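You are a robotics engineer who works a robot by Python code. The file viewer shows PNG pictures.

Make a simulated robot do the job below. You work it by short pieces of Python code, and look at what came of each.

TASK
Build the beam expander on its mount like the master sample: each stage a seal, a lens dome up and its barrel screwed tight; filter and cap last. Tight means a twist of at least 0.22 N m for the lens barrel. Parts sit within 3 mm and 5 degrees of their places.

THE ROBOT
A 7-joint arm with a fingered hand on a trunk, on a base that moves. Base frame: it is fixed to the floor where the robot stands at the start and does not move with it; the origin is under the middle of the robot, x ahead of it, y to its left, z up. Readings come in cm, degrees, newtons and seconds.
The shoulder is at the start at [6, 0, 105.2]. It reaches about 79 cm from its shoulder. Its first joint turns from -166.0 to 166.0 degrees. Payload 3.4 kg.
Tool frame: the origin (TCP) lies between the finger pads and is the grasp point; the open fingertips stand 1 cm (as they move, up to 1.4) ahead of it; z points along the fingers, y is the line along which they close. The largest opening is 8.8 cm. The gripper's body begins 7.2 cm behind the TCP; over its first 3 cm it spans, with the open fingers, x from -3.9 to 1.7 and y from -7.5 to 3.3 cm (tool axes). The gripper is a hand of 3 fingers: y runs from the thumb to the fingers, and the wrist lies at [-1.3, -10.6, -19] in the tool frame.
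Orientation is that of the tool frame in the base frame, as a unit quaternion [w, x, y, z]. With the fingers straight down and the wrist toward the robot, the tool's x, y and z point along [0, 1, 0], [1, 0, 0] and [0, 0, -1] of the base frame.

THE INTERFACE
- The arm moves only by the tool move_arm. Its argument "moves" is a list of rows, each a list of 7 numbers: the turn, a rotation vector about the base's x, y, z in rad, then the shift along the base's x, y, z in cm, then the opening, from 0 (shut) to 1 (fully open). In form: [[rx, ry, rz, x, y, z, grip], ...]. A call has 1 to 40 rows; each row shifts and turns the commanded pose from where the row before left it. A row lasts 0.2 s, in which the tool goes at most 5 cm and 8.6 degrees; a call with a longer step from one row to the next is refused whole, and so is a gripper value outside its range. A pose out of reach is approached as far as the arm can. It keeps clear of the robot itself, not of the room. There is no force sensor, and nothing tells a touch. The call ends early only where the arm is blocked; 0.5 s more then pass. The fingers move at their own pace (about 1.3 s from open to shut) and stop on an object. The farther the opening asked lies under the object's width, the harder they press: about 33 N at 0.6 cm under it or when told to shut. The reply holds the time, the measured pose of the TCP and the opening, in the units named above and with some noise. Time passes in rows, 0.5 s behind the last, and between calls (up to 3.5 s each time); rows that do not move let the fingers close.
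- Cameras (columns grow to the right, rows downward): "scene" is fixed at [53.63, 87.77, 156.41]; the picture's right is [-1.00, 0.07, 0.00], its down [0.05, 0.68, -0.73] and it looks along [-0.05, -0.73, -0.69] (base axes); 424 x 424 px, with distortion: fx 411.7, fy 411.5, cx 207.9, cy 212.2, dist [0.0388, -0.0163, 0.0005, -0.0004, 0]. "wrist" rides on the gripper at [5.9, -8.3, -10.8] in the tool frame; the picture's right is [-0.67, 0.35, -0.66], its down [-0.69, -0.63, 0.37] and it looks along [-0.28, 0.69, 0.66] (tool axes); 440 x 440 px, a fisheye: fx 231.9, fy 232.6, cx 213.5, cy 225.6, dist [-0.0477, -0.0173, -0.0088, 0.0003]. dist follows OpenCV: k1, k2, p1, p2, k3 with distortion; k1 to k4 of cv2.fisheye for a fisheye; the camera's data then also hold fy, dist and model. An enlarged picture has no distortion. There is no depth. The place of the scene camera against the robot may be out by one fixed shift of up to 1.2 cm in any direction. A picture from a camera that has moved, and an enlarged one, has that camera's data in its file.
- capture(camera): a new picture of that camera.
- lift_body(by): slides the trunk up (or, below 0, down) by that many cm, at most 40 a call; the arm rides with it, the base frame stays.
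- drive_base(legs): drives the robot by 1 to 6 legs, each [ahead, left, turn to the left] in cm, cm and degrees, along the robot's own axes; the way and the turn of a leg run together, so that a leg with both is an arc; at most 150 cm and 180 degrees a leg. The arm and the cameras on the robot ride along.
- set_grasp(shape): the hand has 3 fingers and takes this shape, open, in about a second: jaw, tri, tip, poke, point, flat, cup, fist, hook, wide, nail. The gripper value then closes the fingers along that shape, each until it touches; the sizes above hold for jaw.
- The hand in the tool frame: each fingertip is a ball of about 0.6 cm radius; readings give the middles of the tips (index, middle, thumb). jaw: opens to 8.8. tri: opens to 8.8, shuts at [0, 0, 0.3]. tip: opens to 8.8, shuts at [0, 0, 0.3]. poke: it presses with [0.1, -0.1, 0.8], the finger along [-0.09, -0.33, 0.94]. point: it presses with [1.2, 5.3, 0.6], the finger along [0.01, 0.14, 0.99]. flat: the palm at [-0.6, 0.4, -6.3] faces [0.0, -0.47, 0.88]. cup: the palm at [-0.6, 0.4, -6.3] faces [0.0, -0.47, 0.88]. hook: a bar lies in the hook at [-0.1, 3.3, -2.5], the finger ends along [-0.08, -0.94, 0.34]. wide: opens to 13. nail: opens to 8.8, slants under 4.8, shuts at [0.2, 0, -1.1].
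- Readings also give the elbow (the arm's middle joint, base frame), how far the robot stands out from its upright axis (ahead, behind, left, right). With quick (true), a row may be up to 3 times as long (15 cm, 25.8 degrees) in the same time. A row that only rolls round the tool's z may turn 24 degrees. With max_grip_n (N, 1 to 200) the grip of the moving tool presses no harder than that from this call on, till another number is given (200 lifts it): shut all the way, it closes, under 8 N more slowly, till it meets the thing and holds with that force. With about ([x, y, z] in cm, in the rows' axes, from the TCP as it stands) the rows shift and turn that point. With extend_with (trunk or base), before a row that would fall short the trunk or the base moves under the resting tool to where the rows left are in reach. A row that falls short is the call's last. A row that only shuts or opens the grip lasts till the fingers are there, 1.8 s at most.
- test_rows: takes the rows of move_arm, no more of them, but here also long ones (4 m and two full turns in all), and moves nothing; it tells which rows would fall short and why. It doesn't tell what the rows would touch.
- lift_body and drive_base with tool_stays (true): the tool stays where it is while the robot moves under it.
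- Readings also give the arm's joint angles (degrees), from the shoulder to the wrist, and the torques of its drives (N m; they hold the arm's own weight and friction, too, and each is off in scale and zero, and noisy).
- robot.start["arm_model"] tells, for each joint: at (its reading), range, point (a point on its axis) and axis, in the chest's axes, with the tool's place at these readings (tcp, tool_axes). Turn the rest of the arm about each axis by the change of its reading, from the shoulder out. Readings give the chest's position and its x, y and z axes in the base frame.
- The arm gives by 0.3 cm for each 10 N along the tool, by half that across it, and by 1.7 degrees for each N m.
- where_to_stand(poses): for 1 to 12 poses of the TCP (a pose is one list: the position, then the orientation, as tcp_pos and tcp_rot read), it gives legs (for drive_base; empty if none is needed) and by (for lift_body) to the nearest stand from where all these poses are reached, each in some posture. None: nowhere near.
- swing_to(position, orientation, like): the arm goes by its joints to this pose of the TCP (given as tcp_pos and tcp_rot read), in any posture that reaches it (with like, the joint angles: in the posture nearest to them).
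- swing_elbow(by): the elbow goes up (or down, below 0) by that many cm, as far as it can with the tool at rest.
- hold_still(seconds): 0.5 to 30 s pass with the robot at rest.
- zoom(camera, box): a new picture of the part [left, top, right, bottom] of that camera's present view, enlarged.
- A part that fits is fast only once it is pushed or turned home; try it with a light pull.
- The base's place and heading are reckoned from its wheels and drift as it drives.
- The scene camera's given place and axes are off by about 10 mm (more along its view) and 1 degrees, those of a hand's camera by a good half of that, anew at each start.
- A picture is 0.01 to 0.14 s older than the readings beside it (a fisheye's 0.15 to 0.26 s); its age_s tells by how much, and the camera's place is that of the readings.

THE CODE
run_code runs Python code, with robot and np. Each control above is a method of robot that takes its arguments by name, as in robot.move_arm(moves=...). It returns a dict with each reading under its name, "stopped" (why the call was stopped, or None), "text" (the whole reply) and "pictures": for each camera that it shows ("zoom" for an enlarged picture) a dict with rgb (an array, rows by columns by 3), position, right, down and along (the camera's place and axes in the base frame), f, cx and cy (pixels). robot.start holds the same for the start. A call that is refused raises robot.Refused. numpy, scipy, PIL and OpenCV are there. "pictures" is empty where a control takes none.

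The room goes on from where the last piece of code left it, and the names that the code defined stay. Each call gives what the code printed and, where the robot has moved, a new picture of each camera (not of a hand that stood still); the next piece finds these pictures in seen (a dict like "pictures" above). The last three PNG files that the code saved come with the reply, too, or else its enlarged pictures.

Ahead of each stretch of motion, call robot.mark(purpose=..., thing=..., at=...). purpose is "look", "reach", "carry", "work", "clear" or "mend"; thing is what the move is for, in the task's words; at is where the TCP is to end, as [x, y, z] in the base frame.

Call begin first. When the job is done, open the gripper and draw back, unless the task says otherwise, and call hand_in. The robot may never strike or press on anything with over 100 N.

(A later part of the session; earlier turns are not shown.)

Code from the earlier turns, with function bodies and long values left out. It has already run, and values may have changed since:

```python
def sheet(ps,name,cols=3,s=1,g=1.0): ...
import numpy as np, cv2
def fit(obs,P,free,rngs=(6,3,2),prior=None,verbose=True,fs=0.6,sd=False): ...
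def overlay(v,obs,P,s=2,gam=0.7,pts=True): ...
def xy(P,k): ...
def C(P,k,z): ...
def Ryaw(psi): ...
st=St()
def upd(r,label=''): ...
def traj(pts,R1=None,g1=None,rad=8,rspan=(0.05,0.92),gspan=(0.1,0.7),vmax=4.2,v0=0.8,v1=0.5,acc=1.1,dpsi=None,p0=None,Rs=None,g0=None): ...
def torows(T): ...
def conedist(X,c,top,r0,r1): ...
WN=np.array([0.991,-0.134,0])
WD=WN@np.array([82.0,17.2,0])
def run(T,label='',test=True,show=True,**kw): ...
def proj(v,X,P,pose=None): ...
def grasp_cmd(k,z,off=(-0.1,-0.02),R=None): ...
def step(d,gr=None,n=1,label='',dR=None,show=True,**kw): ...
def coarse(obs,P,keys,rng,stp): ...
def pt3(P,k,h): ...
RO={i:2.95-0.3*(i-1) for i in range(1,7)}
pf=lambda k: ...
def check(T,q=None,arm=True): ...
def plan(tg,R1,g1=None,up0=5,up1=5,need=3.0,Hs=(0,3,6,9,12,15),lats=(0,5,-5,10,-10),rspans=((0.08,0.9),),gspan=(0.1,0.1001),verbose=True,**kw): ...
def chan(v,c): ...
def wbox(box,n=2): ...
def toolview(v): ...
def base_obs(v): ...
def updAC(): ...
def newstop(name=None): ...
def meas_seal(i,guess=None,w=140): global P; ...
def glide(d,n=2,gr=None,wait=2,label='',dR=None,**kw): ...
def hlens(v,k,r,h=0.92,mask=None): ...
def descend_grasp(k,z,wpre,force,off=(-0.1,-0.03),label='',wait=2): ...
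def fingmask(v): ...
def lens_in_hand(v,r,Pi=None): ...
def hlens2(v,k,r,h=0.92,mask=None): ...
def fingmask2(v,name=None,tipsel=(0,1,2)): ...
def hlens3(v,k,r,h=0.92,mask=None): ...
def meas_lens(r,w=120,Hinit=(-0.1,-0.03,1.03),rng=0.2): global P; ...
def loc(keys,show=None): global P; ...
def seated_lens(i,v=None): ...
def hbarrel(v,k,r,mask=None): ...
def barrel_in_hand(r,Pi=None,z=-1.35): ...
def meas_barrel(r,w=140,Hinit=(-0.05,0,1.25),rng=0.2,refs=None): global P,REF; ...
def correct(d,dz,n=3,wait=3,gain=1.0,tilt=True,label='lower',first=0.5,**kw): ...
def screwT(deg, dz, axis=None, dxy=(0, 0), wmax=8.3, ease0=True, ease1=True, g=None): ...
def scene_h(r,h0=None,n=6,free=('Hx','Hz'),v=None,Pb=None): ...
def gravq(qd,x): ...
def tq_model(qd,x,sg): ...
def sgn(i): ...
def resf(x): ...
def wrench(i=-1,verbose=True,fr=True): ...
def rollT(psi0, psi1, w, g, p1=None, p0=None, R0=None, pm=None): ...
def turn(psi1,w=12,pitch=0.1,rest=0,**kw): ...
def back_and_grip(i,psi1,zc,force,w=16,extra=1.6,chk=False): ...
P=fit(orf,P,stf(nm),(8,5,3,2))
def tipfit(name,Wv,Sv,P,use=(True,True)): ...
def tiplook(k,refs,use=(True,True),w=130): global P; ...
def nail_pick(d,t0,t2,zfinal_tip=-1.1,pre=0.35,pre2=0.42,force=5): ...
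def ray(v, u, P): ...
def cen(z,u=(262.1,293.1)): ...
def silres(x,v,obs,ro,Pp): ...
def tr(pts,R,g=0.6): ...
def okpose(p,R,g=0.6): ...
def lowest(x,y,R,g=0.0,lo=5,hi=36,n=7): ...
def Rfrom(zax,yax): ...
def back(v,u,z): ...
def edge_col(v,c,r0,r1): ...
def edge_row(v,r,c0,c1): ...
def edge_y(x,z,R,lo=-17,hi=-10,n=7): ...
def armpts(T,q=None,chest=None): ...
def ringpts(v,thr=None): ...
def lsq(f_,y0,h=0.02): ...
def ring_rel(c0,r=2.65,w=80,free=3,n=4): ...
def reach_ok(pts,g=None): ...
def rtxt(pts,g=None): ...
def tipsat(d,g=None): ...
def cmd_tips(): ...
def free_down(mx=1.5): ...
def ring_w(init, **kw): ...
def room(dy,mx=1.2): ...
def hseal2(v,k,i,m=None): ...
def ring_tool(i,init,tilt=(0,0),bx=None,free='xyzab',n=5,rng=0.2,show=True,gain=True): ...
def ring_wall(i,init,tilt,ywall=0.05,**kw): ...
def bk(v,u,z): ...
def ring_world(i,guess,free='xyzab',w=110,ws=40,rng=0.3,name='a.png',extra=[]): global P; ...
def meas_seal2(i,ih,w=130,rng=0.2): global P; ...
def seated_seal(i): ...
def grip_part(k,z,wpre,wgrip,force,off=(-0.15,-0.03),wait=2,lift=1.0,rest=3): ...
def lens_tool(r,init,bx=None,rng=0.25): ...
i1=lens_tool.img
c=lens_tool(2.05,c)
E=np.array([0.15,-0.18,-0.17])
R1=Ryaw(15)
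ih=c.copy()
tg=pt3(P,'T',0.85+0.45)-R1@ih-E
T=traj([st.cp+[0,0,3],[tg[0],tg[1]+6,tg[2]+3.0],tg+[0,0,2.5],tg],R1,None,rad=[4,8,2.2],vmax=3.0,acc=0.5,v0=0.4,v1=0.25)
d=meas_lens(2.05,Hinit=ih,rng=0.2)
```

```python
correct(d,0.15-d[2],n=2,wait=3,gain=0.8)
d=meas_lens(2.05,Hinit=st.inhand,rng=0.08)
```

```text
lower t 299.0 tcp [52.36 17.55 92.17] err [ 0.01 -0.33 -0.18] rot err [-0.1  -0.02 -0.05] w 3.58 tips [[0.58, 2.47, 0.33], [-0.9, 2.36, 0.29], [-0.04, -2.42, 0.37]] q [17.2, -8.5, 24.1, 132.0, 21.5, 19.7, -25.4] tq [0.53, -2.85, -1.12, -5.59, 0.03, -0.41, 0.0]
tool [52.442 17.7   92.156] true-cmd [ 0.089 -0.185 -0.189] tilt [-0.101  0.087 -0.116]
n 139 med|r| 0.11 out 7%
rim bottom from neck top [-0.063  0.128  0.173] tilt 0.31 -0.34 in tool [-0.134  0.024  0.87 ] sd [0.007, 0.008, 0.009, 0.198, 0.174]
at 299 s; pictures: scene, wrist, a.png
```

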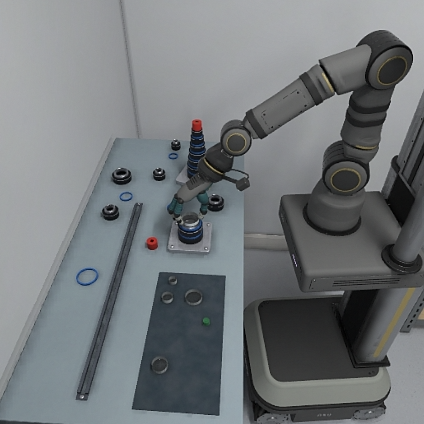

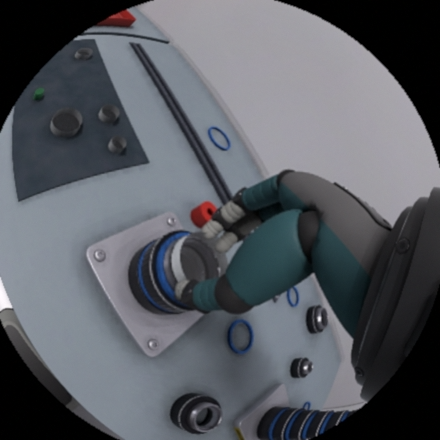

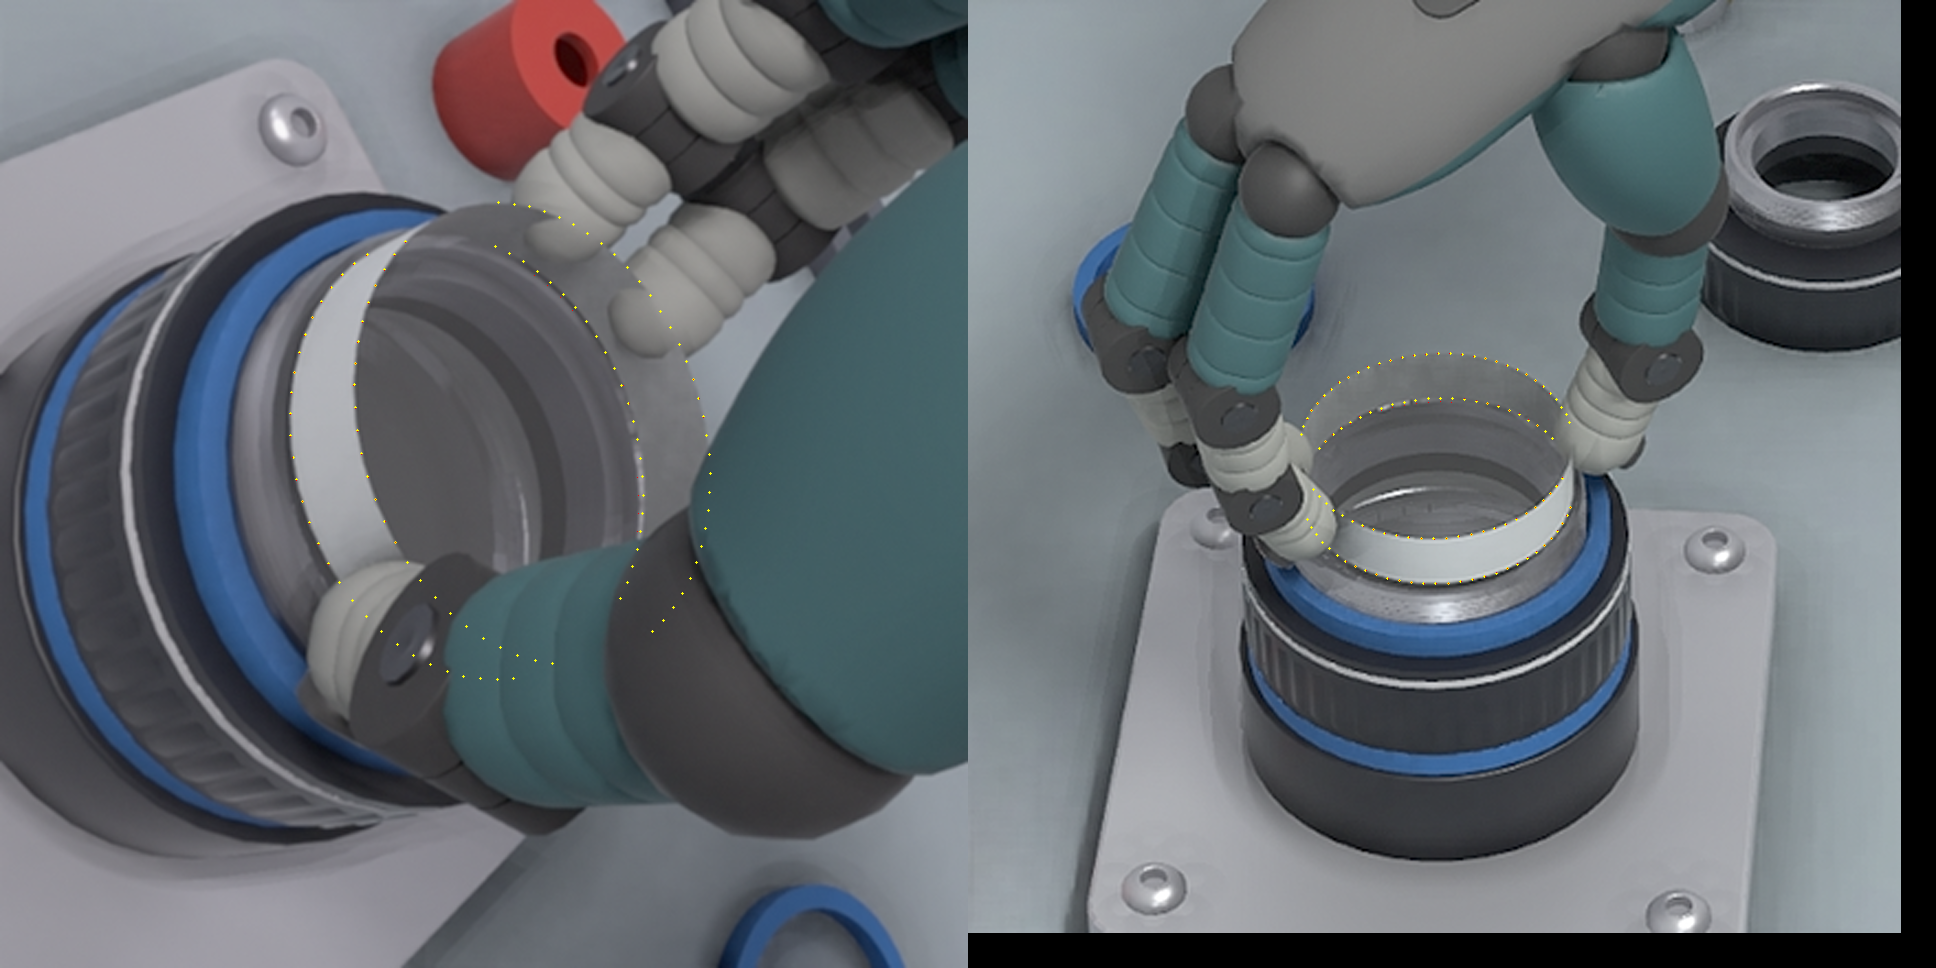

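```python
p=st.cp+np.array([0.05,-0.12,0])
T=[(p+[0,0,-z],st.cR,st.g) for z in (0.0,0.02,0.08,0.16,0.22,0.22,0.22,0.22)]
run(T,'seat',test=False);wrench()
d=meas_lens(2.05,Hinit=st.inhand,rng=0.08)
```

```text
seat t 300.7 tcp [52.52 17.5  92.02] err [ 0.12 -0.26 -0.11] rot err [-0.1  -0.02 -0.05] w 3.57 tips [[0.58, 2.47, 0.33], [-0.9, 2.36, 0.29], [-0.04, -2.42, 0.37]] q [17.2, -7.9, 23.9, 131.8, 21.6, 19.4, -25.8] tq [0.51, -2.81, -1.06, -5.38, 0.02, -0.39, 0.01]
111 seat excess [ 0.13  0.29  0.08 -0.07 -0.04  0.05  0.01] F [ 0.2  0.1 -0.4] M [-0.011  0.029  0.003] sd [0.63 0.37 0.66 0.07 0.08 0.07]
tool [52.61  17.566 91.991] true-cmd [ 0.207 -0.199 -0.135] tilt [-0.08   0.086 -0.11 ]
n 134 med|r| 0.16 out 4%
rim bottom from neck top [ 0.102 -0.015  0.01 ] tilt 0.27 -0.05 in tool [-0.143  0.019  0.867] sd [0.007, 0.007, 0.009, 0.185, 0.177]
at 301 s; pictures: scene, wrist, a.png
```

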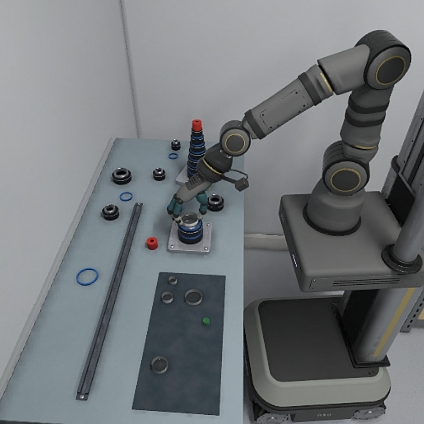

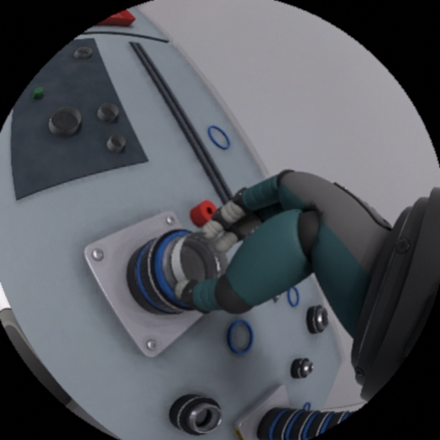

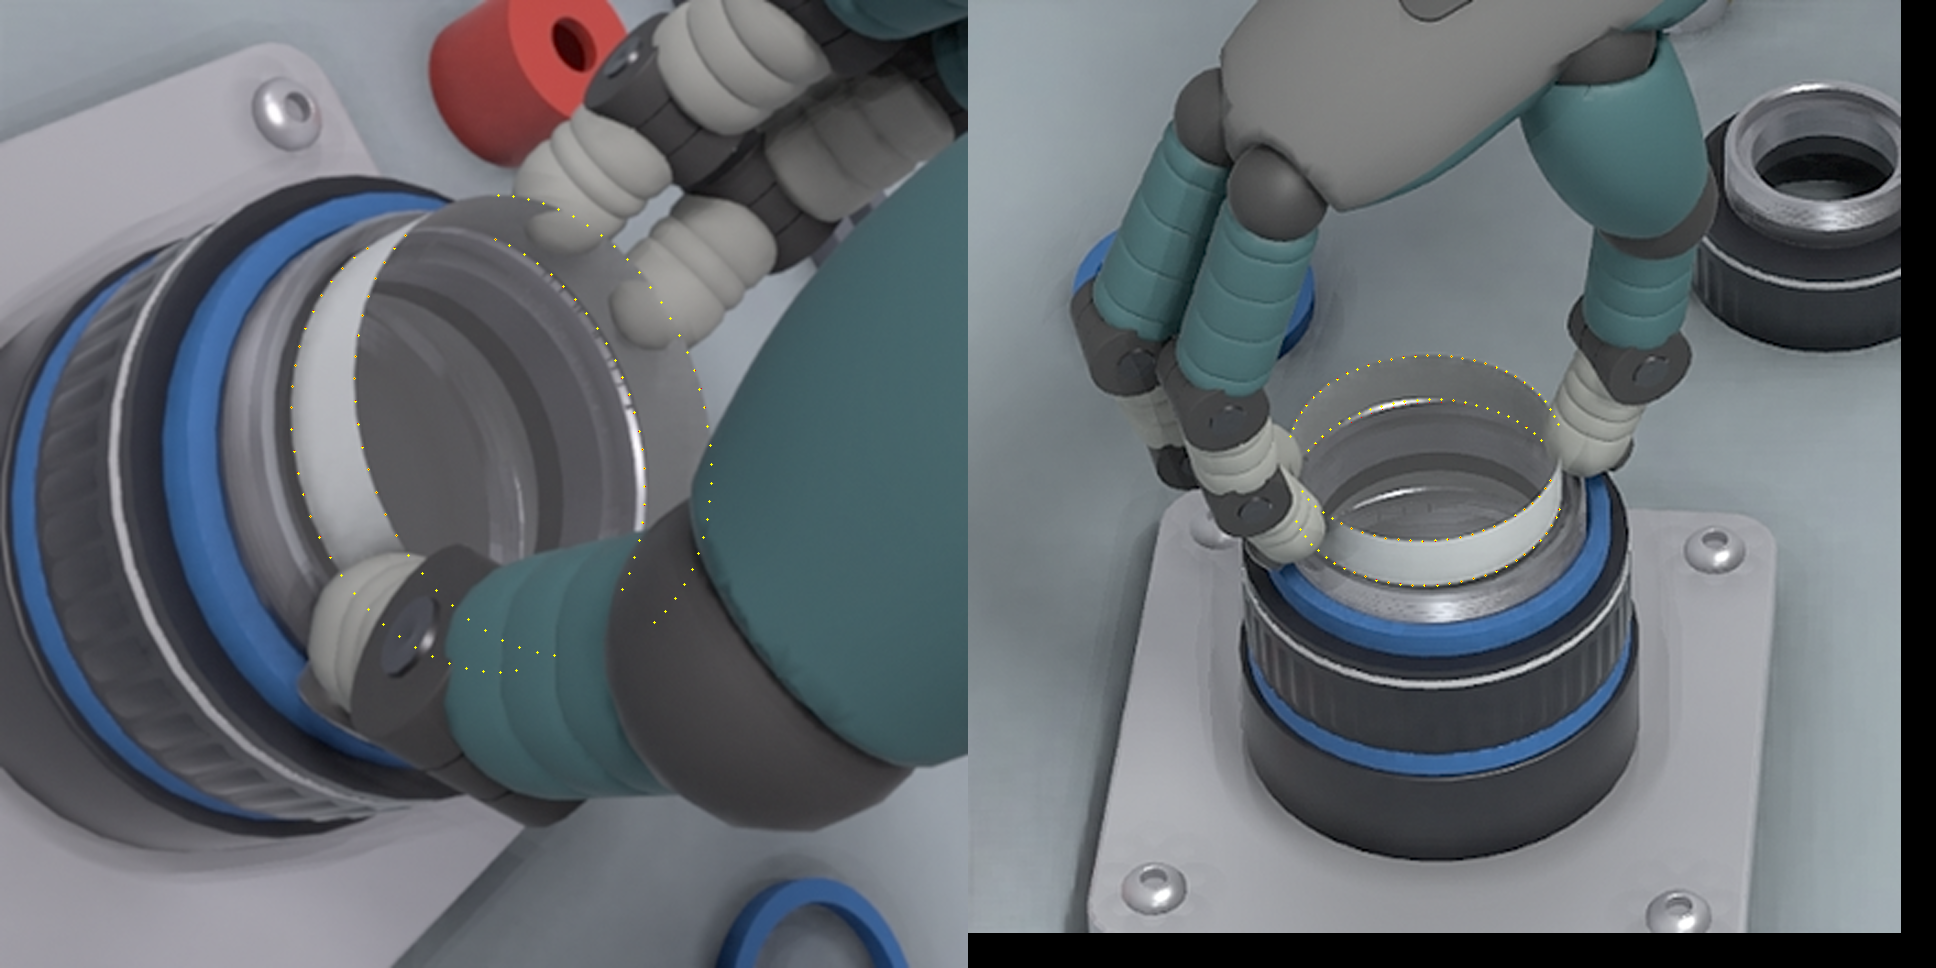

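```python
p=st.cp+np.array([-0.07,0.015,0])
T=[(p+[0,0,-z],st.cR,st.g) for z in (0.0,0.04,0.1,0.13,0.13,0.13,0.13)]
run(T,'seat',test=False);wrench()
d=meas_lens(2.05,Hinit=st.inhand,rng=0.08)
```

```text
seat t 302.2 tcp [52.42 17.55 91.94] err [ 0.09 -0.23 -0.06] rot err [-0.1  -0.02 -0.05] w 3.57 tips [[0.58, 2.47, 0.33], [-0.9, 2.36, 0.29], [-0.04, -2.42, 0.37]] q [17.2, -7.9, 24.0, 132.1, 21.6, 19.1, -25.6] tq [0.05, -2.65, -0.9, -5.12, 0.09, -0.26, 0.01]
112 seat excess [-0.33  0.48  0.23  0.16  0.03  0.18  0.01] F [-0.2  0.6 -0.7] M [0.01  0.033 0.019] sd [0.63 0.37 0.67 0.07 0.08 0.07]
tool [52.516 17.645 91.883] true-cmd [ 0.183 -0.135 -0.113] tilt [-0.066  0.069 -0.122]
n 137 med|r| 0.16 out 0%
rim bottom from neck top [ 0.015  0.069 -0.077] tilt 0.18 -2.03 in tool [-0.14   0.026  0.846] sd [0.007, 0.007, 0.009, 0.171, 0.151]
at 302 s; pictures: scene, wrist, a.png
```

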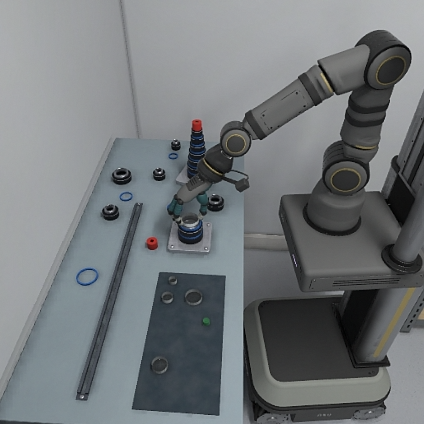

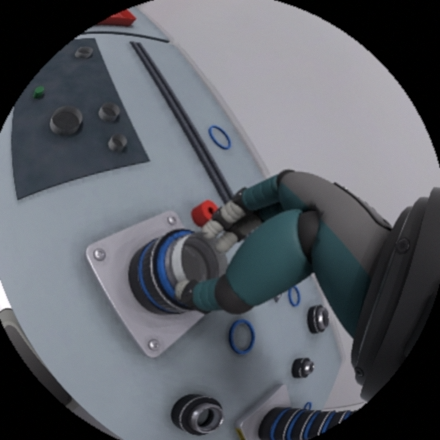

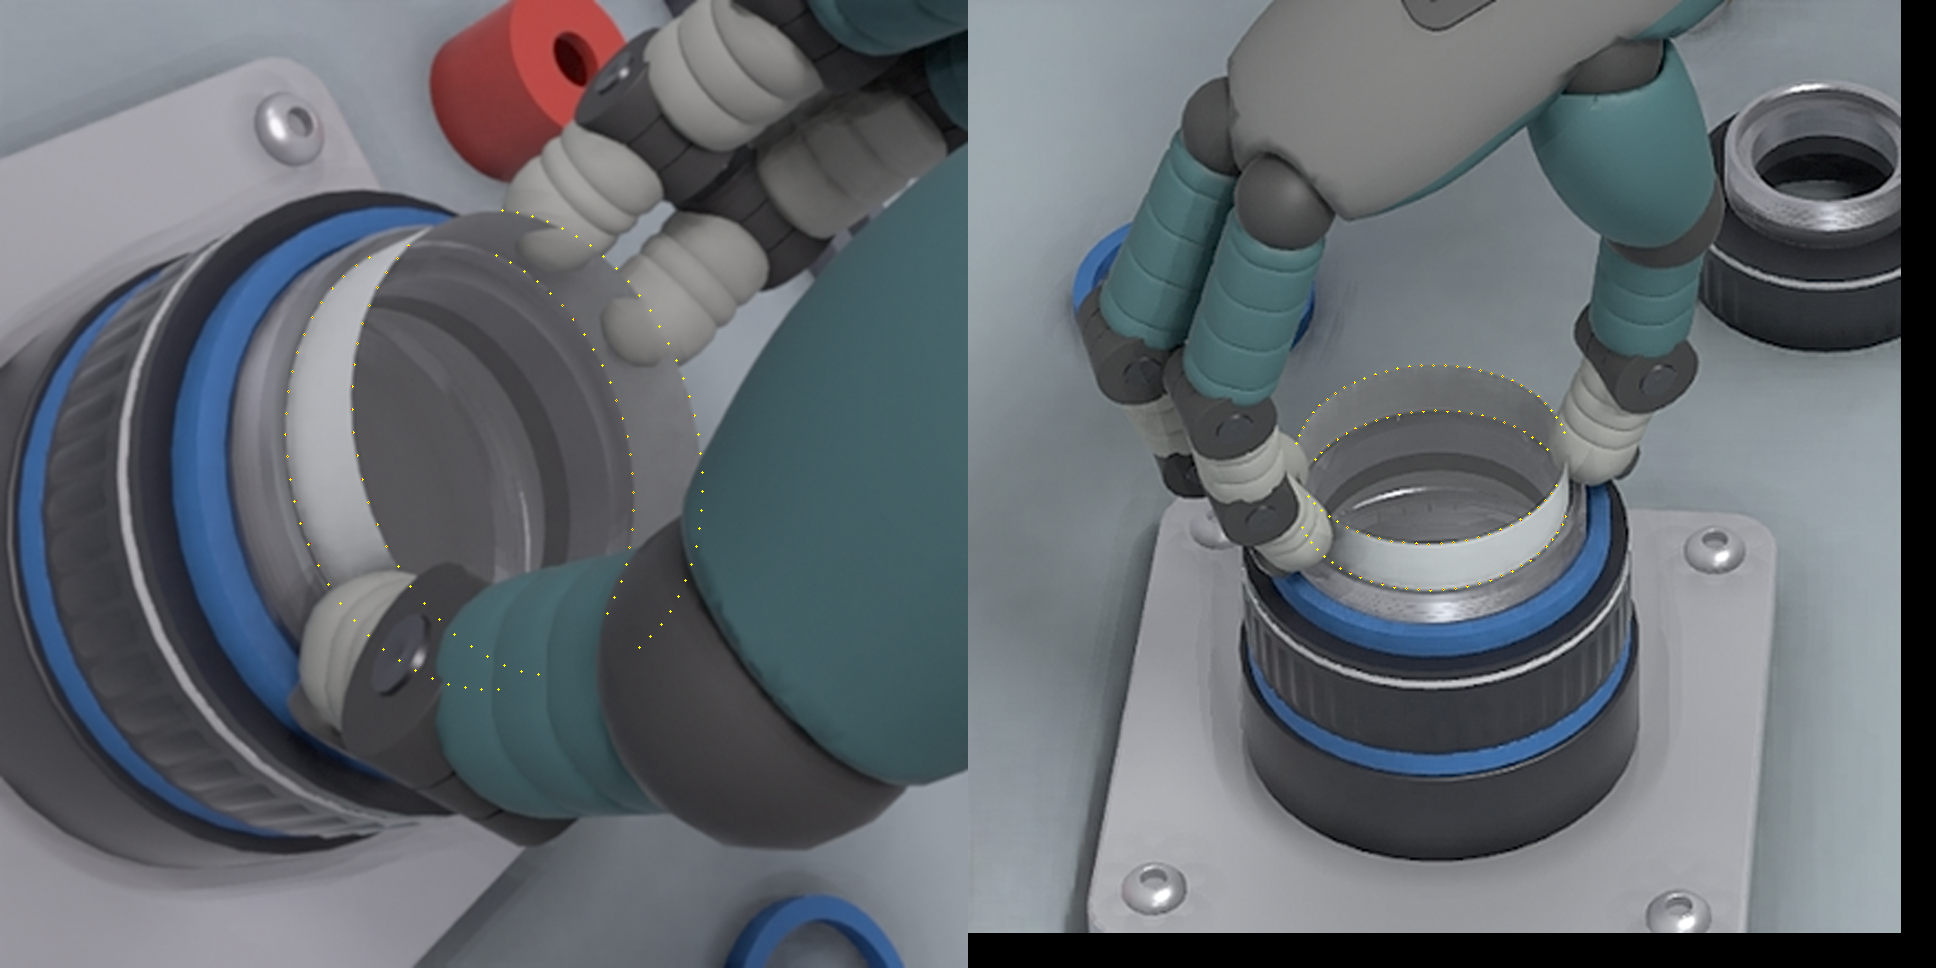

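```python
p=st.cp+np.array([-0.01,-0.07,0])
T=[(p+[0,0,-z],st.cR,st.g) for z in (0.0,0.03,0.06,0.06,0.06,0.06)]
run(T,'seat',test=False);wrench()
d=meas_lens(2.05,Hinit=st.inhand,rng=0.08)
```

```text
seat t 303.5 tcp [52.44 17.54 91.89] err [ 0.12 -0.17 -0.05] rot err [-0.1  -0.02 -0.21] w 3.6 tips [[0.58, 2.47, 0.33], [-0.9, 2.36, 0.29], [-0.04, -2.42, 0.37]] q [17.0, -7.9, 23.7, 132.3, 22.0, 18.9, -26.2] tq [0.55, -2.48, -1.14, -4.08, -0.07, 0.04, -0.02]
113 seat excess [ 0.2   0.68  0.    1.03 -0.13  0.49 -0.02] F [-1.9 -0.6 -1.2] M [-0.005  0.026 -0.001] sd [0.63 0.37 0.67 0.07 0.08 0.07]
tool [52.5   17.586 91.805] true-cmd [ 0.177 -0.123 -0.13 ] tilt [-0.059  0.015 -0.105]
n 117 med|r| 0.14 out 9%
rim bottom from neck top [ 0.013 -0.001 -0.175] tilt 0.16 -0.28 in tool [-0.155  0.035  0.867] sd [0.008, 0.01, 0.011, 0.172, 0.165]
at 304 s; pictures: scene, wrist, a.png
```

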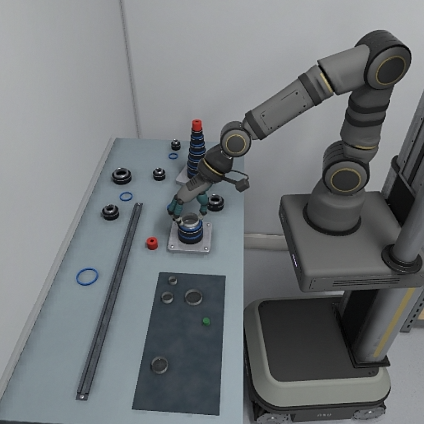

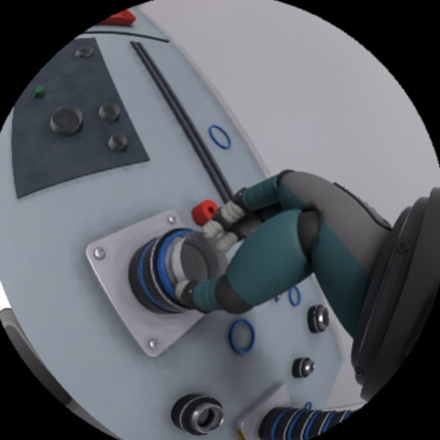

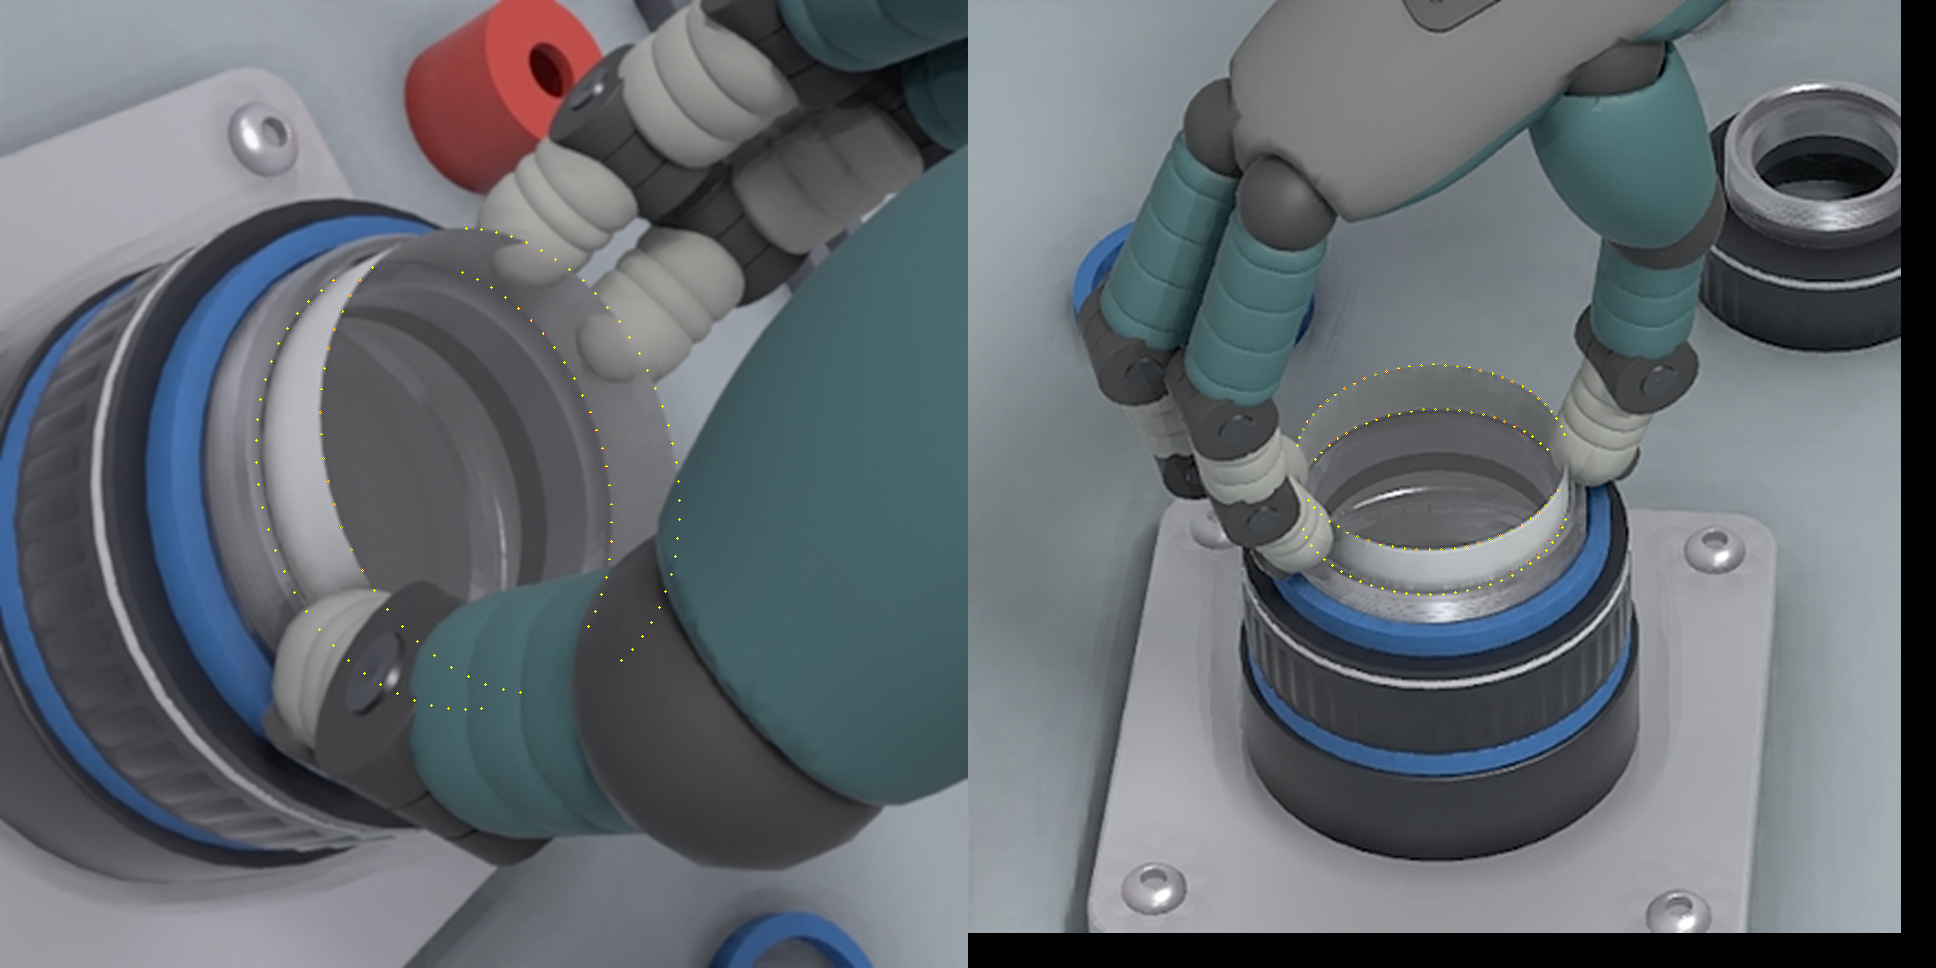

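```python
st.held=0;st.tower=92.1;g0=st.g;st.g=5.4/8.8
for psi in (-30,0,30,60,90):
    tg=C(P,'B2',89.3)-E
    T=plan(tg,Ryaw(psi),6.7/8.8,up0=3.5,up1=2.5,Hs=(0,3),lats=(0,),gspan=(0.2,0.2001),need=2.2)
    T2=T+[(tg+[0,0,-3],T[-1][1],T[-1][2])]
    print(psi,check(T2[-1:],q=check.q)[0],robot.test_rows(moves=torows(T2))['text'][:120].replace('\n',' '))
st.g=g0
```

```text
plan rows 12 H,lat,rs (0, 0, (0.08, 0.9)) {'master': 6.3, 'tower': 2.2, 'wall': 0.9, 'reach': 48.9, 'j6': 22.0, 'elz': 118.3} {'master': (11, 15), 'wall': (11, 5), 'tower': (2, 2)} [ 21.  37.   7.  78. -24.  31.  30.]
-30 {'master': 4.4, 'tower': 16.0, 'wall': 0.9, 'reach': 48.3, 'j6': 27.0, 'elz': 117.4} every row is in reach fingertips at the last pose, as now bent (base frame): [[73.6, -8.4, 86.0], [72.9, -9.6, 86.0], [6
plan rows 12 H,lat,rs (0, 0, (0.08, 0.9)) {'master': 4.7, 'tower': 2.2, 'wall': 0.8, 'reach': 49.9, 'j6': 22.0, 'elz': 117.4} {'master': (11, 15), 'wall': (11, 6), 'tower': (2, 2)} [ 28.  39.   8.  74.  15.  33. -33.]
0 {'master': 2.4, 'tower': 16.5, 'wall': 0.8, 'reach': 49.4, 'j6': 29.3, 'elz': 116.6} every row is in reach fingertips at the last pose, as now bent (base frame): [[73.7, -7.1, 86.0], [73.7, -8.5, 86.0], [6
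plan rows 12 H,lat,rs (0, 0, (0.08, 0.9)) {'master': 4.6, 'tower': 2.3, 'wall': 1.2, 'reach': 53.9, 'j6': 22.0, 'elz': 113.5} {'master': (11, 16), 'wall': (11, 6), 'tower': (2, 2)} [ 30.  50.   6.  56.  31.  57. -70.]
30 {'master': 2.5, 'tower': 20.7, 'wall': 1.2, 'reach': 53.3, 'j6': 52.9, 'elz': 112.8} every row is in reach fingertips at the last pose, as now bent (base frame): [[73.1, -5.9, 86.0], [73.8, -7.2, 86.0], [6
Traceback (most recent call last):
  File "code158", line 5, in <module>
    T=plan(tg,Ryaw(psi),6.7/8.8,up0=3.5,up1=2.5,Hs=(0,3),lats=(0,),gspan=(0.2,0.2001),need=2.2)
  File "code51", line 21, in plan
    if verbose: print('plan rows',len(best[1][4]),'H,lat,rs',best[1][1:4],best[2],best[3],best[4])
                                      ~~~~^^^
TypeError: 'NoneType' object is not subscriptable
at 304 s; pictures: scene, wrist
```

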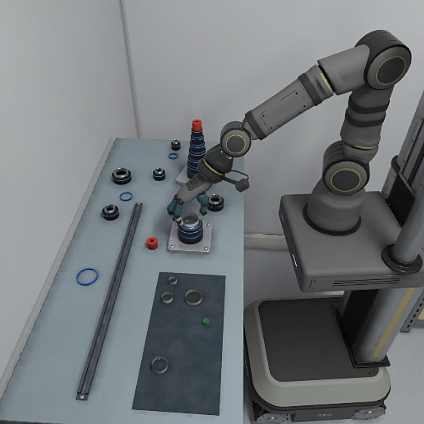

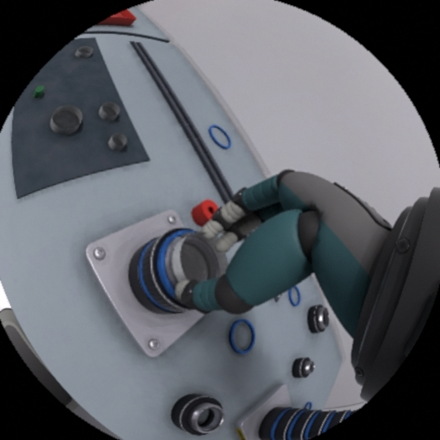

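```python
print(WN,WD,WD-C(P,'B2',86)@WN)
st.g=5.4/8.8
for psi in (-45,-60,-75):
    tg=C(P,'B2',89.3)-E
    T=plan(tg,Ryaw(psi),6.7/8.8,up0=3.5,up1=2.5,Hs=(0,3),lats=(0,),gspan=(0.2,0.2001),need=2.1)
    T2=T+[(tg+[0,0,-3],T[-1][1],T[-1][2])]
    print(psi,check(T2[-1:],q=check.q)[0],robot.test_rows(moves=torows(T2))['text'][:60].replace('\n',' '))
st.g=3.4/8.8
```

```text
[ 0.991 -0.134  0.   ] 78.9572 7.259980933905027
plan rows 13 H,lat,rs (0, 0, (0.08, 0.9)) {'master': 7.5, 'tower': 2.2, 'wall': 1.4, 'reach': 49.7, 'j6': 22.0, 'elz': 117.6} {'master': (12, 15), 'wall': (12, 5), 'tower': (2, 2)} [ 19.  39.   9.  75. -39.  40.  56.]
-45 {'master': 6.0, 'tower': 17.4, 'wall': 1.4, 'reach': 49.1, 'j6': 36.4, 'elz': 116.8} every row is in reach fingertips at the last pose, as now be
plan rows 14 H,lat,rs (0, 0, (0.08, 0.9)) {'master': 8.7, 'tower': 2.2, 'wall': 2.2, 'reach': 51.2, 'j6': 22.2, 'elz': 116.2} {'master': (13, 16), 'wall': (13, 5), 'tower': (2, 2)} [ 18.  43.  13.  69. -48.  53.  74.]
-60 {'master': 7.2, 'tower': 17.4, 'wall': 2.2, 'reach': 50.6, 'j6': 49.5, 'elz': 115.4} every row is in reach fingertips at the last pose, as now be
plan rows 16 H,lat,rs (0, 0, (0.08, 0.9)) {'master': 8.9, 'tower': 2.1, 'wall': 2.6, 'reach': 53.3, 'j6': 22.1, 'elz': 113.9} {'master': (15, 17), 'wall': (15, 13), 'tower': (2, 2)} [ 17.  49.  17.  59. -52.  67.  86.]
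-75 {'master': 7.6, 'tower': 17.0, 'wall': 2.6, 'reach': 52.8, 'j6': 63.7, 'elz': 113.1} every row is in reach fingertips at the last pose, as now be
at 304 s; pictures: scene, wrist
```

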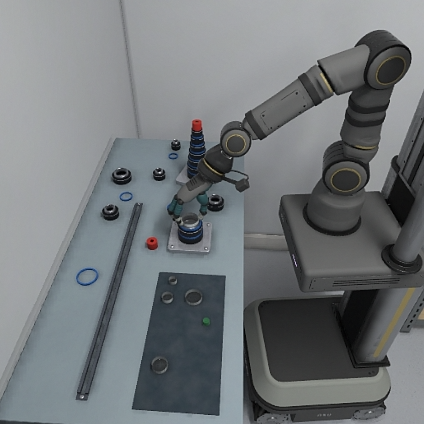

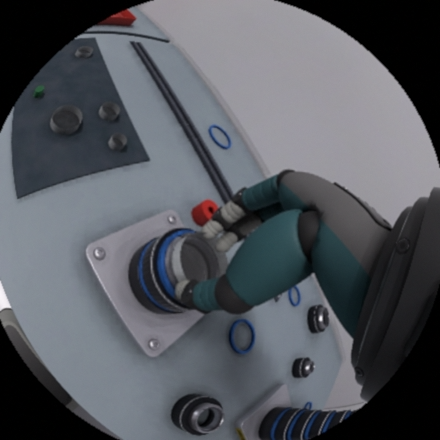

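```python
robot.mark(purpose='clear',thing='lens of stage 2',at=[52.5,17.6,95.0])
step([0,0,0],5.3/8.8,1,'release',show=False)
robot.mark(purpose='reach',thing='barrel of stage 2',at=[71.3,-7.55,86.3])
tg=C(P,'B2',89.3)-np.array([0.2,-0.2,-0.12])
T=plan(tg,Ryaw(-45),6.5/8.8,up0=3.5,up1=2.5,Hs=(0,),lats=(0,),gspan=(0.2,0.2001),need=2.1)
run(T+[T[-1]]*2,'hover B2')
newstop()
for k in ['B2','B4','S5','B5','S4','cap','S3','S6','B6']: print(k,proj(st.f,C(P,k,85.6),P)[0].round(0),end='; ')
Vr,orf=loc(['B2','B4','S5'])
sheet([seated_lens(2)]+[overlay(Vr[k],orf,P,1.1) for k in Vr],'a.png',3)
```

```text
plan rows 13 H,lat,rs (0, 0, (0.08, 0.9)) {'master': 7.5, 'tower': 2.2, 'wall': 1.5, 'reach': 49.6, 'j6': 22.0, 'elz': 117.7} {'master': (12, 15), 'wall': (12, 5), 'tower': (2, 2)} [ 19.  39.   9.  75. -39.  40.  57.]
hover B2 t 308.1 tcp [71.27 -7.58 89.31] err [ 0.14 -0.23 -0.11] rot err [-0.21 -0.09 -0.08] w 6.48 tips [[0.42, 3.82, 0.22], [-0.88, 3.82, 0.33], [-0.05, -3.93, 0.34]] q [17.3, 39.7, 6.9, 74.1, -37.8, 39.6, 55.6] tq [-0.14, -8.72, -0.76, -5.5, -0.36, -0.39, 0.07]
B2 [174. 273.]; B4 [-18. 254.]; S5 [ 73. 309.]; B5 [208. 395.]; S4 [ 92. 448.]; cap [ 51. 320.]; S3 [ 39. 215.]; S6 [282. 380.]; B6 [301. 369.]; n 178 med|r| 0.54 out 15%
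tool [71.319 -7.536 89.409] true-cmd [ 0.191 -0.185 -0.011]
n 58 med|r| 0.10 out 2%
seated lens [-0.007  0.    -0.214] tilt 0.04 -0.27
at 308 s; pictures: scene, wrist
```

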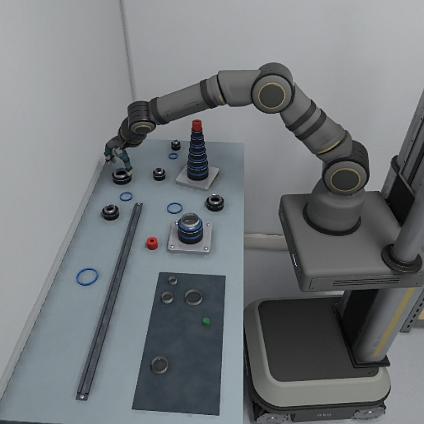

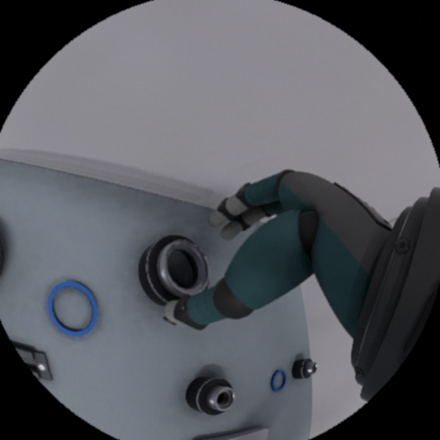

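```python
Vr,orf=loc(['B2','S5','B5','S6','B6'])
grip_part('B2',86.33,6.5,4.4,12,off=(-0.12,-0.03),wait=1,lift=1.0,rest=1)
Pq=barrel_in_hand(2.65,z=-1.25)
```

```text
n 410 med|r| 0.26 out 8%
tool [71.332 -7.581 89.358] true-cmd [ 0.204 -0.23  -0.062]
  at [71.49 -7.43 86.36] w 6.48
grip B2 t 312.0 tcp [71.35 -7.49 87.27] err [ 0.12 -0.23 -0.12] rot err [-0.15  0.06 -0.08] w 4.59 tips [[0.48, 2.88, 0.37], [-0.84, 2.91, 0.34], [0.0, -2.99, 0.29]] q [16.2, 41.1, 5.2, 75.4, -38.8, 36.9, 57.8] tq [0.02, -8.94, -0.77, -5.64, -0.33, -0.27, 0.04]
  in hand [-0.183 -0.029 -1.25  -0.031 -0.222]
at 312 s; pictures: scene, wrist, 2570_zoom.png, 2573_zoom.png, 2574_zoom.png
```

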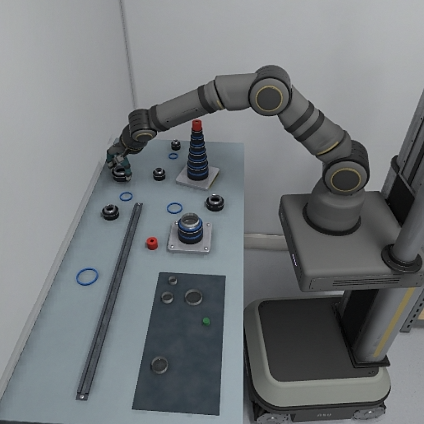

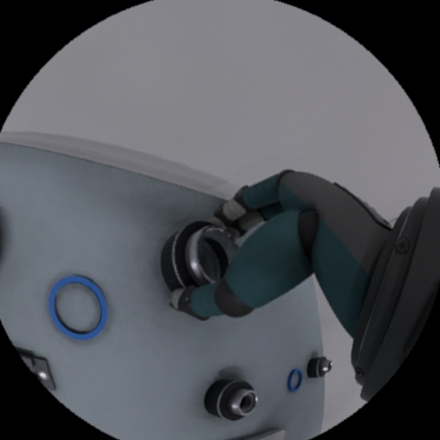

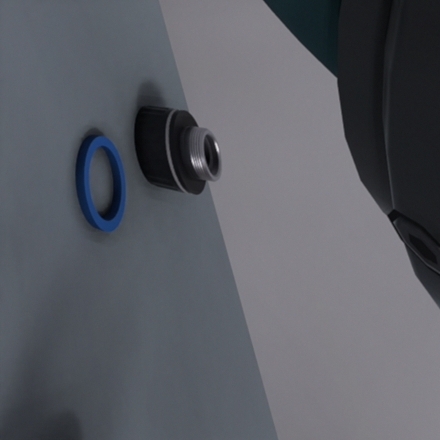

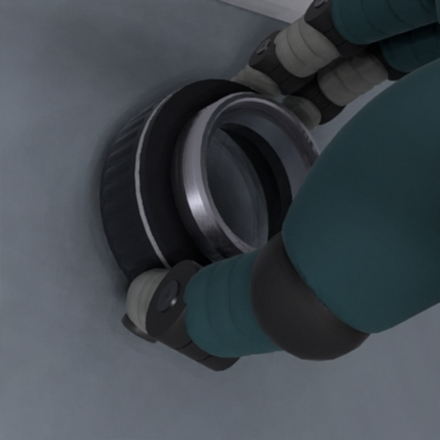

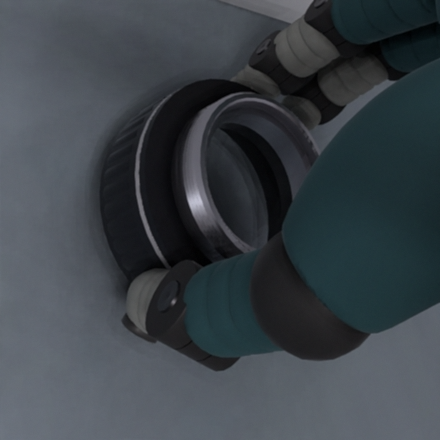

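```python
st.held=2.7;ih=np.array([-0.18,0.03,1.25])
E=np.array([0.14,-0.18,-0.15])
for psi in (115,125,135):
    R1=Ryaw(psi);tg=pt3(P,'T',0.85+1.15)-R1@ih-E
    T=plan(tg,R1,None,up0=4,up1=2.5,Hs=(0,),lats=(0,),rspans=((0.12,0.9),),vmax=3.4,acc=0.7,v0=0.5,v1=0.3,dpsi=psi+45,need=1)
    p=tg-[0,0,1.4]
    cs=check([(p,R1,st.g)],q=check.q)
    for lo in (-165,-170,-175,-180):
        T2=T[::2]+[T[-1],(p,R1,st.g)]+[(p,Ryaw(a),st.g) for a in np.linspace(psi,lo,14)[1:]]
        print(psi,lo,cs[0]['master'],robot.test_rows(moves=torows(T2))['text'][:100].split('\n')[0])
```

```text
plan rows 27 H,lat,rs (0, 0, (0.12, 0.9)) {'master': 5.4, 'tower': 1.0, 'wall': 1.9, 'reach': 49.4, 'j6': 26.4, 'elz': 115.8} {'master': (11, 11), 'wall': (0, 5), 'tower': (22, 14)} [ 54.  50.  78.  92. -12.  79. -92.]
115 -165 9.2 every row is in reach
115 -170 9.2 every row is in reach
115 -175 9.2 every row is in reach
115 -180 9.2 every row is in reach
plan rows 28 H,lat,rs (0, 0, (0.12, 0.9)) {'master': 5.0, 'tower': 1.0, 'wall': 1.9, 'reach': 49.4, 'j6': 26.6, 'elz': 114.7} {'master': (18, 13), 'wall': (0, 5), 'tower': (23, 14)} [ 50.  53.  78.  88. -15.  86. -98.]
125 -165 8.8 every row is in reach
125 -170 8.8 every row is in reach
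125 -175 8.8 every row is in reach
125 -180 8.8 every row is in reach
plan rows 29 H,lat,rs (0, 0, (0.12, 0.9)) {'master': 4.3, 'tower': 1.0, 'wall': 1.9, 'reach': 49.5, 'j6': 26.8, 'elz': 113.8} {'master': (18, 13), 'wall': (0, 5), 'tower': (24, 14)} [  45.   55.   78.   83.  -18.   93. -104.]
135 -165 8.5 every row is in reach
135 -170 8.5 every row is in reach
135 -175 8.5 every row is in reach
135 -180 8.5 every row is in reach
at 312 s; pictures: scene, wrist
```

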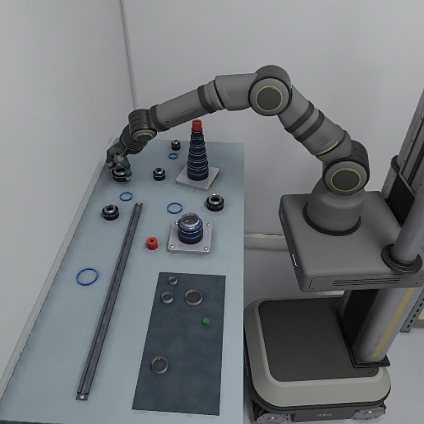

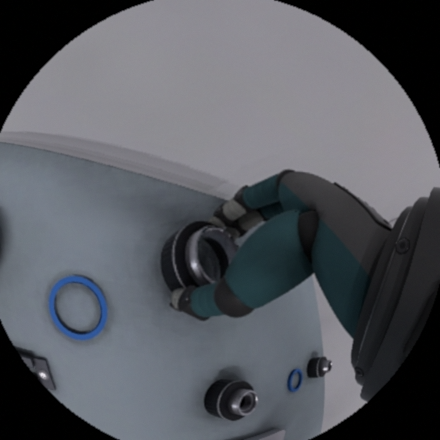

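```python
R1=Ryaw(125);tg=pt3(P,'T',0.85+1.15)-R1@ih-E
T=plan(tg,R1,None,up0=4,up1=2.5,Hs=(0,),lats=(0,),rspans=((0.12,0.9),),vmax=3.4,acc=0.7,v0=0.5,v1=0.3,dpsi=170,need=1);q0_=check.q.copy()
p=tg-[0,0,1.4]
for hi in (150,165,180,190,200):
    T2=T[::2]+[T[-1],(p,R1,st.g)]+[(p,Ryaw(a),st.g) for a in np.linspace(125,hi,6)[1:]]
    print('hi',hi,check([(p,Ryaw(a),st.g) for a in np.linspace(125,hi,10)],q=q0_)[::2],robot.test_rows(moves=torows(T2))['text'][:100].split('\n')[0])
for lo in (-180,-190,-200):
    T2=T[::2]+[T[-1],(p,R1,st.g)]+[(p,Ryaw(a),st.g) for a in np.linspace(125,lo,20)[1:]]
    print('lo',lo,robot.test_rows(moves=torows(T2))['text'][:100].split('\n')[0])
```

```text
plan rows 28 H,lat,rs (0, 0, (0.12, 0.9)) {'master': 5.0, 'tower': 1.0, 'wall': 1.9, 'reach': 49.4, 'j6': 26.6, 'elz': 114.7} {'master': (18, 13), 'wall': (0, 5), 'tower': (23, 14)} [ 50.  53.  78.  88. -15.  86. -98.]
hi 150 ({'master': 8.3, 'tower': 8.5, 'wall': 14.7, 'reach': 48.5, 'j6': 84.3, 'elz': 112.6}, array([  39.,   59.,   76.,   79.,  -23.,  100., -114.])) every row is in reach
hi 165 ({'master': 8.2, 'tower': 8.5, 'wall': 14.3, 'reach': 49.5, 'j6': 84.3, 'elz': 111.8}, array([  34.,   60.,   76.,   76.,  -28.,  108., -125.])) every row is in reach
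hi 180 ({'master': 8.2, 'tower': 8.5, 'wall': 14.3, 'reach': 49.9, 'j6': 84.3, 'elz': 111.4}, array([  30.,   61.,   76.,   74.,  -34.,  114., -136.])) every row is in reach
hi 190 ({'master': 8.2, 'tower': 8.5, 'wall': 14.3, 'reach': 49.9, 'j6': 84.3, 'elz': 111.4}, array([  27.,   60.,   75.,   74.,  -37.,  115., -144.])) every row is in reach
hi 200 ({'master': 8.2, 'tower': 8.5, 'wall': 14.3, 'reach': 49.9, 'j6': 84.3, 'elz': 111.4}, array([  25.,   58.,   73.,   75.,  -39.,  115., -154.])) every row is in reach
lo -180 every row is in reach
lo -190 every row is in reach
lo -200 would fall short: row 35 (row 35: joint 6, 7 at its end (1 is at the shoulder); short by 0.2 cm and
at 312 s; pictures: scene, wrist
```

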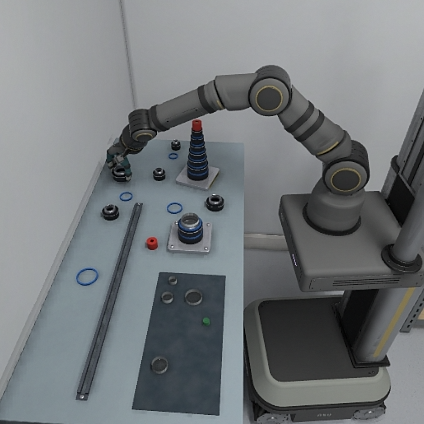

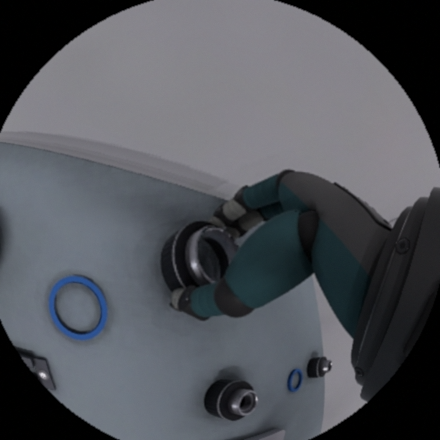

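```python
LEFT=['S3','S4','S5','S6','L3','L4','L5','L6','B3','B4','B5','B6','F','cap']
HANDPOLY=np.array([(158,335),(170,295),(215,270),(212,205),(275,162),(440,180),(440,440),(345,410),(315,290),(205,342)],np.float32)
def autoref(n=6,excl=(),own=()):
    newstop();cam=st.f['position'];out=[]
    for k in LEFT:
        if k in excl: continue
        X=C(P,k,85.8);u=proj(st.f,X,P)[0];dist=np.linalg.norm(X-cam);rp=(RO[int(k[1])] if k[0] in 'SB' else 1.6)/dist*232
        if (X-cam)@st.f['along']<0.2*dist or np.hypot(u[0]-213,u[1]-225)>228-rp or min(u)<rp+6 or max(u)>434-rp: continue
        if k not in own and cv2.pointPolygonTest(HANDPOLY,(float(u[0]),float(u[1])),True)>-rp*0.6: continue
        S=cam+np.linspace(0,1,80)[:,None]*(X-cam)
        if conedist(S,xy(P,'M'),st.tower+(2.7 if st.held else 0),3.1,2.0).min()<1.2 or conedist(S,xy(P,'Q'),103.2,3.1,1.3).min()<1.2: continue
        if dist<45: out.append((dist,k))
    ks=[k for _,k in sorted(out)[:n]];print('refs',ks);return ks
robot.mark(purpose='carry',thing='barrel of stage 2',at=[52.57,17.44,92.3])
R1=Ryaw(140);tg=pt3(P,'T',0.85+1.15)-R1@ih-E
T=plan(tg,R1,None,up0=4.5,up1=2.5,Hs=(0,),lats=(0,),rspans=((0.12,0.92),),vmax=3.4,acc=0.7,v0=0.5,v1=0.3,dpsi=185,need=1)
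run(T+[T[-1]]*3,'barrel over tower');st.psi=140
d=meas_barrel(2.65,Hinit=ih,refs=autoref())
```

```text
plan rows 30 H,lat,rs (0, 0, (0.12, 0.92)) {'master': 4.4, 'tower': 1.0, 'wall': 1.9, 'reach': 49.8, 'j6': 27.5, 'elz': 113.7} {'master': (19, 13), 'wall': (0, 5), 'tower': (25, 14)} [  43.   56.   77.   81.  -19.   96. -107.]
barrel over tower t 318.6 tcp [52.5  17.11 93.6 ] err [ 0.16 -0.35 -0.07] rot err [0.11 0.3  0.05] w 4.58 tips [[0.48, 2.88, 0.37], [-0.84, 2.91, 0.34], [0.0, -2.99, 0.29]] q [43.3, 57.4, 78.3, 80.2, -20.3, 97.3, -106.9] tq [0.59, -6.9, 2.81, -3.17, 0.46, 0.22, 0.01]
refs ['cap']
tool [52.536 17.521 93.588] true-cmd [ 0.199  0.062 -0.078] tilt [-1.566  0.494  0.247]
n 128 med|r| 0.27 out 9%
barrel bottom from neck top [0.136 0.148 1.351] tilt -0.5 1.48 in tool [-0.187 -0.077  1.117] sd [0.01, 0.011, 0.005, 0.289, 0.205]
at 319 s; pictures: scene, wrist, a.png
```

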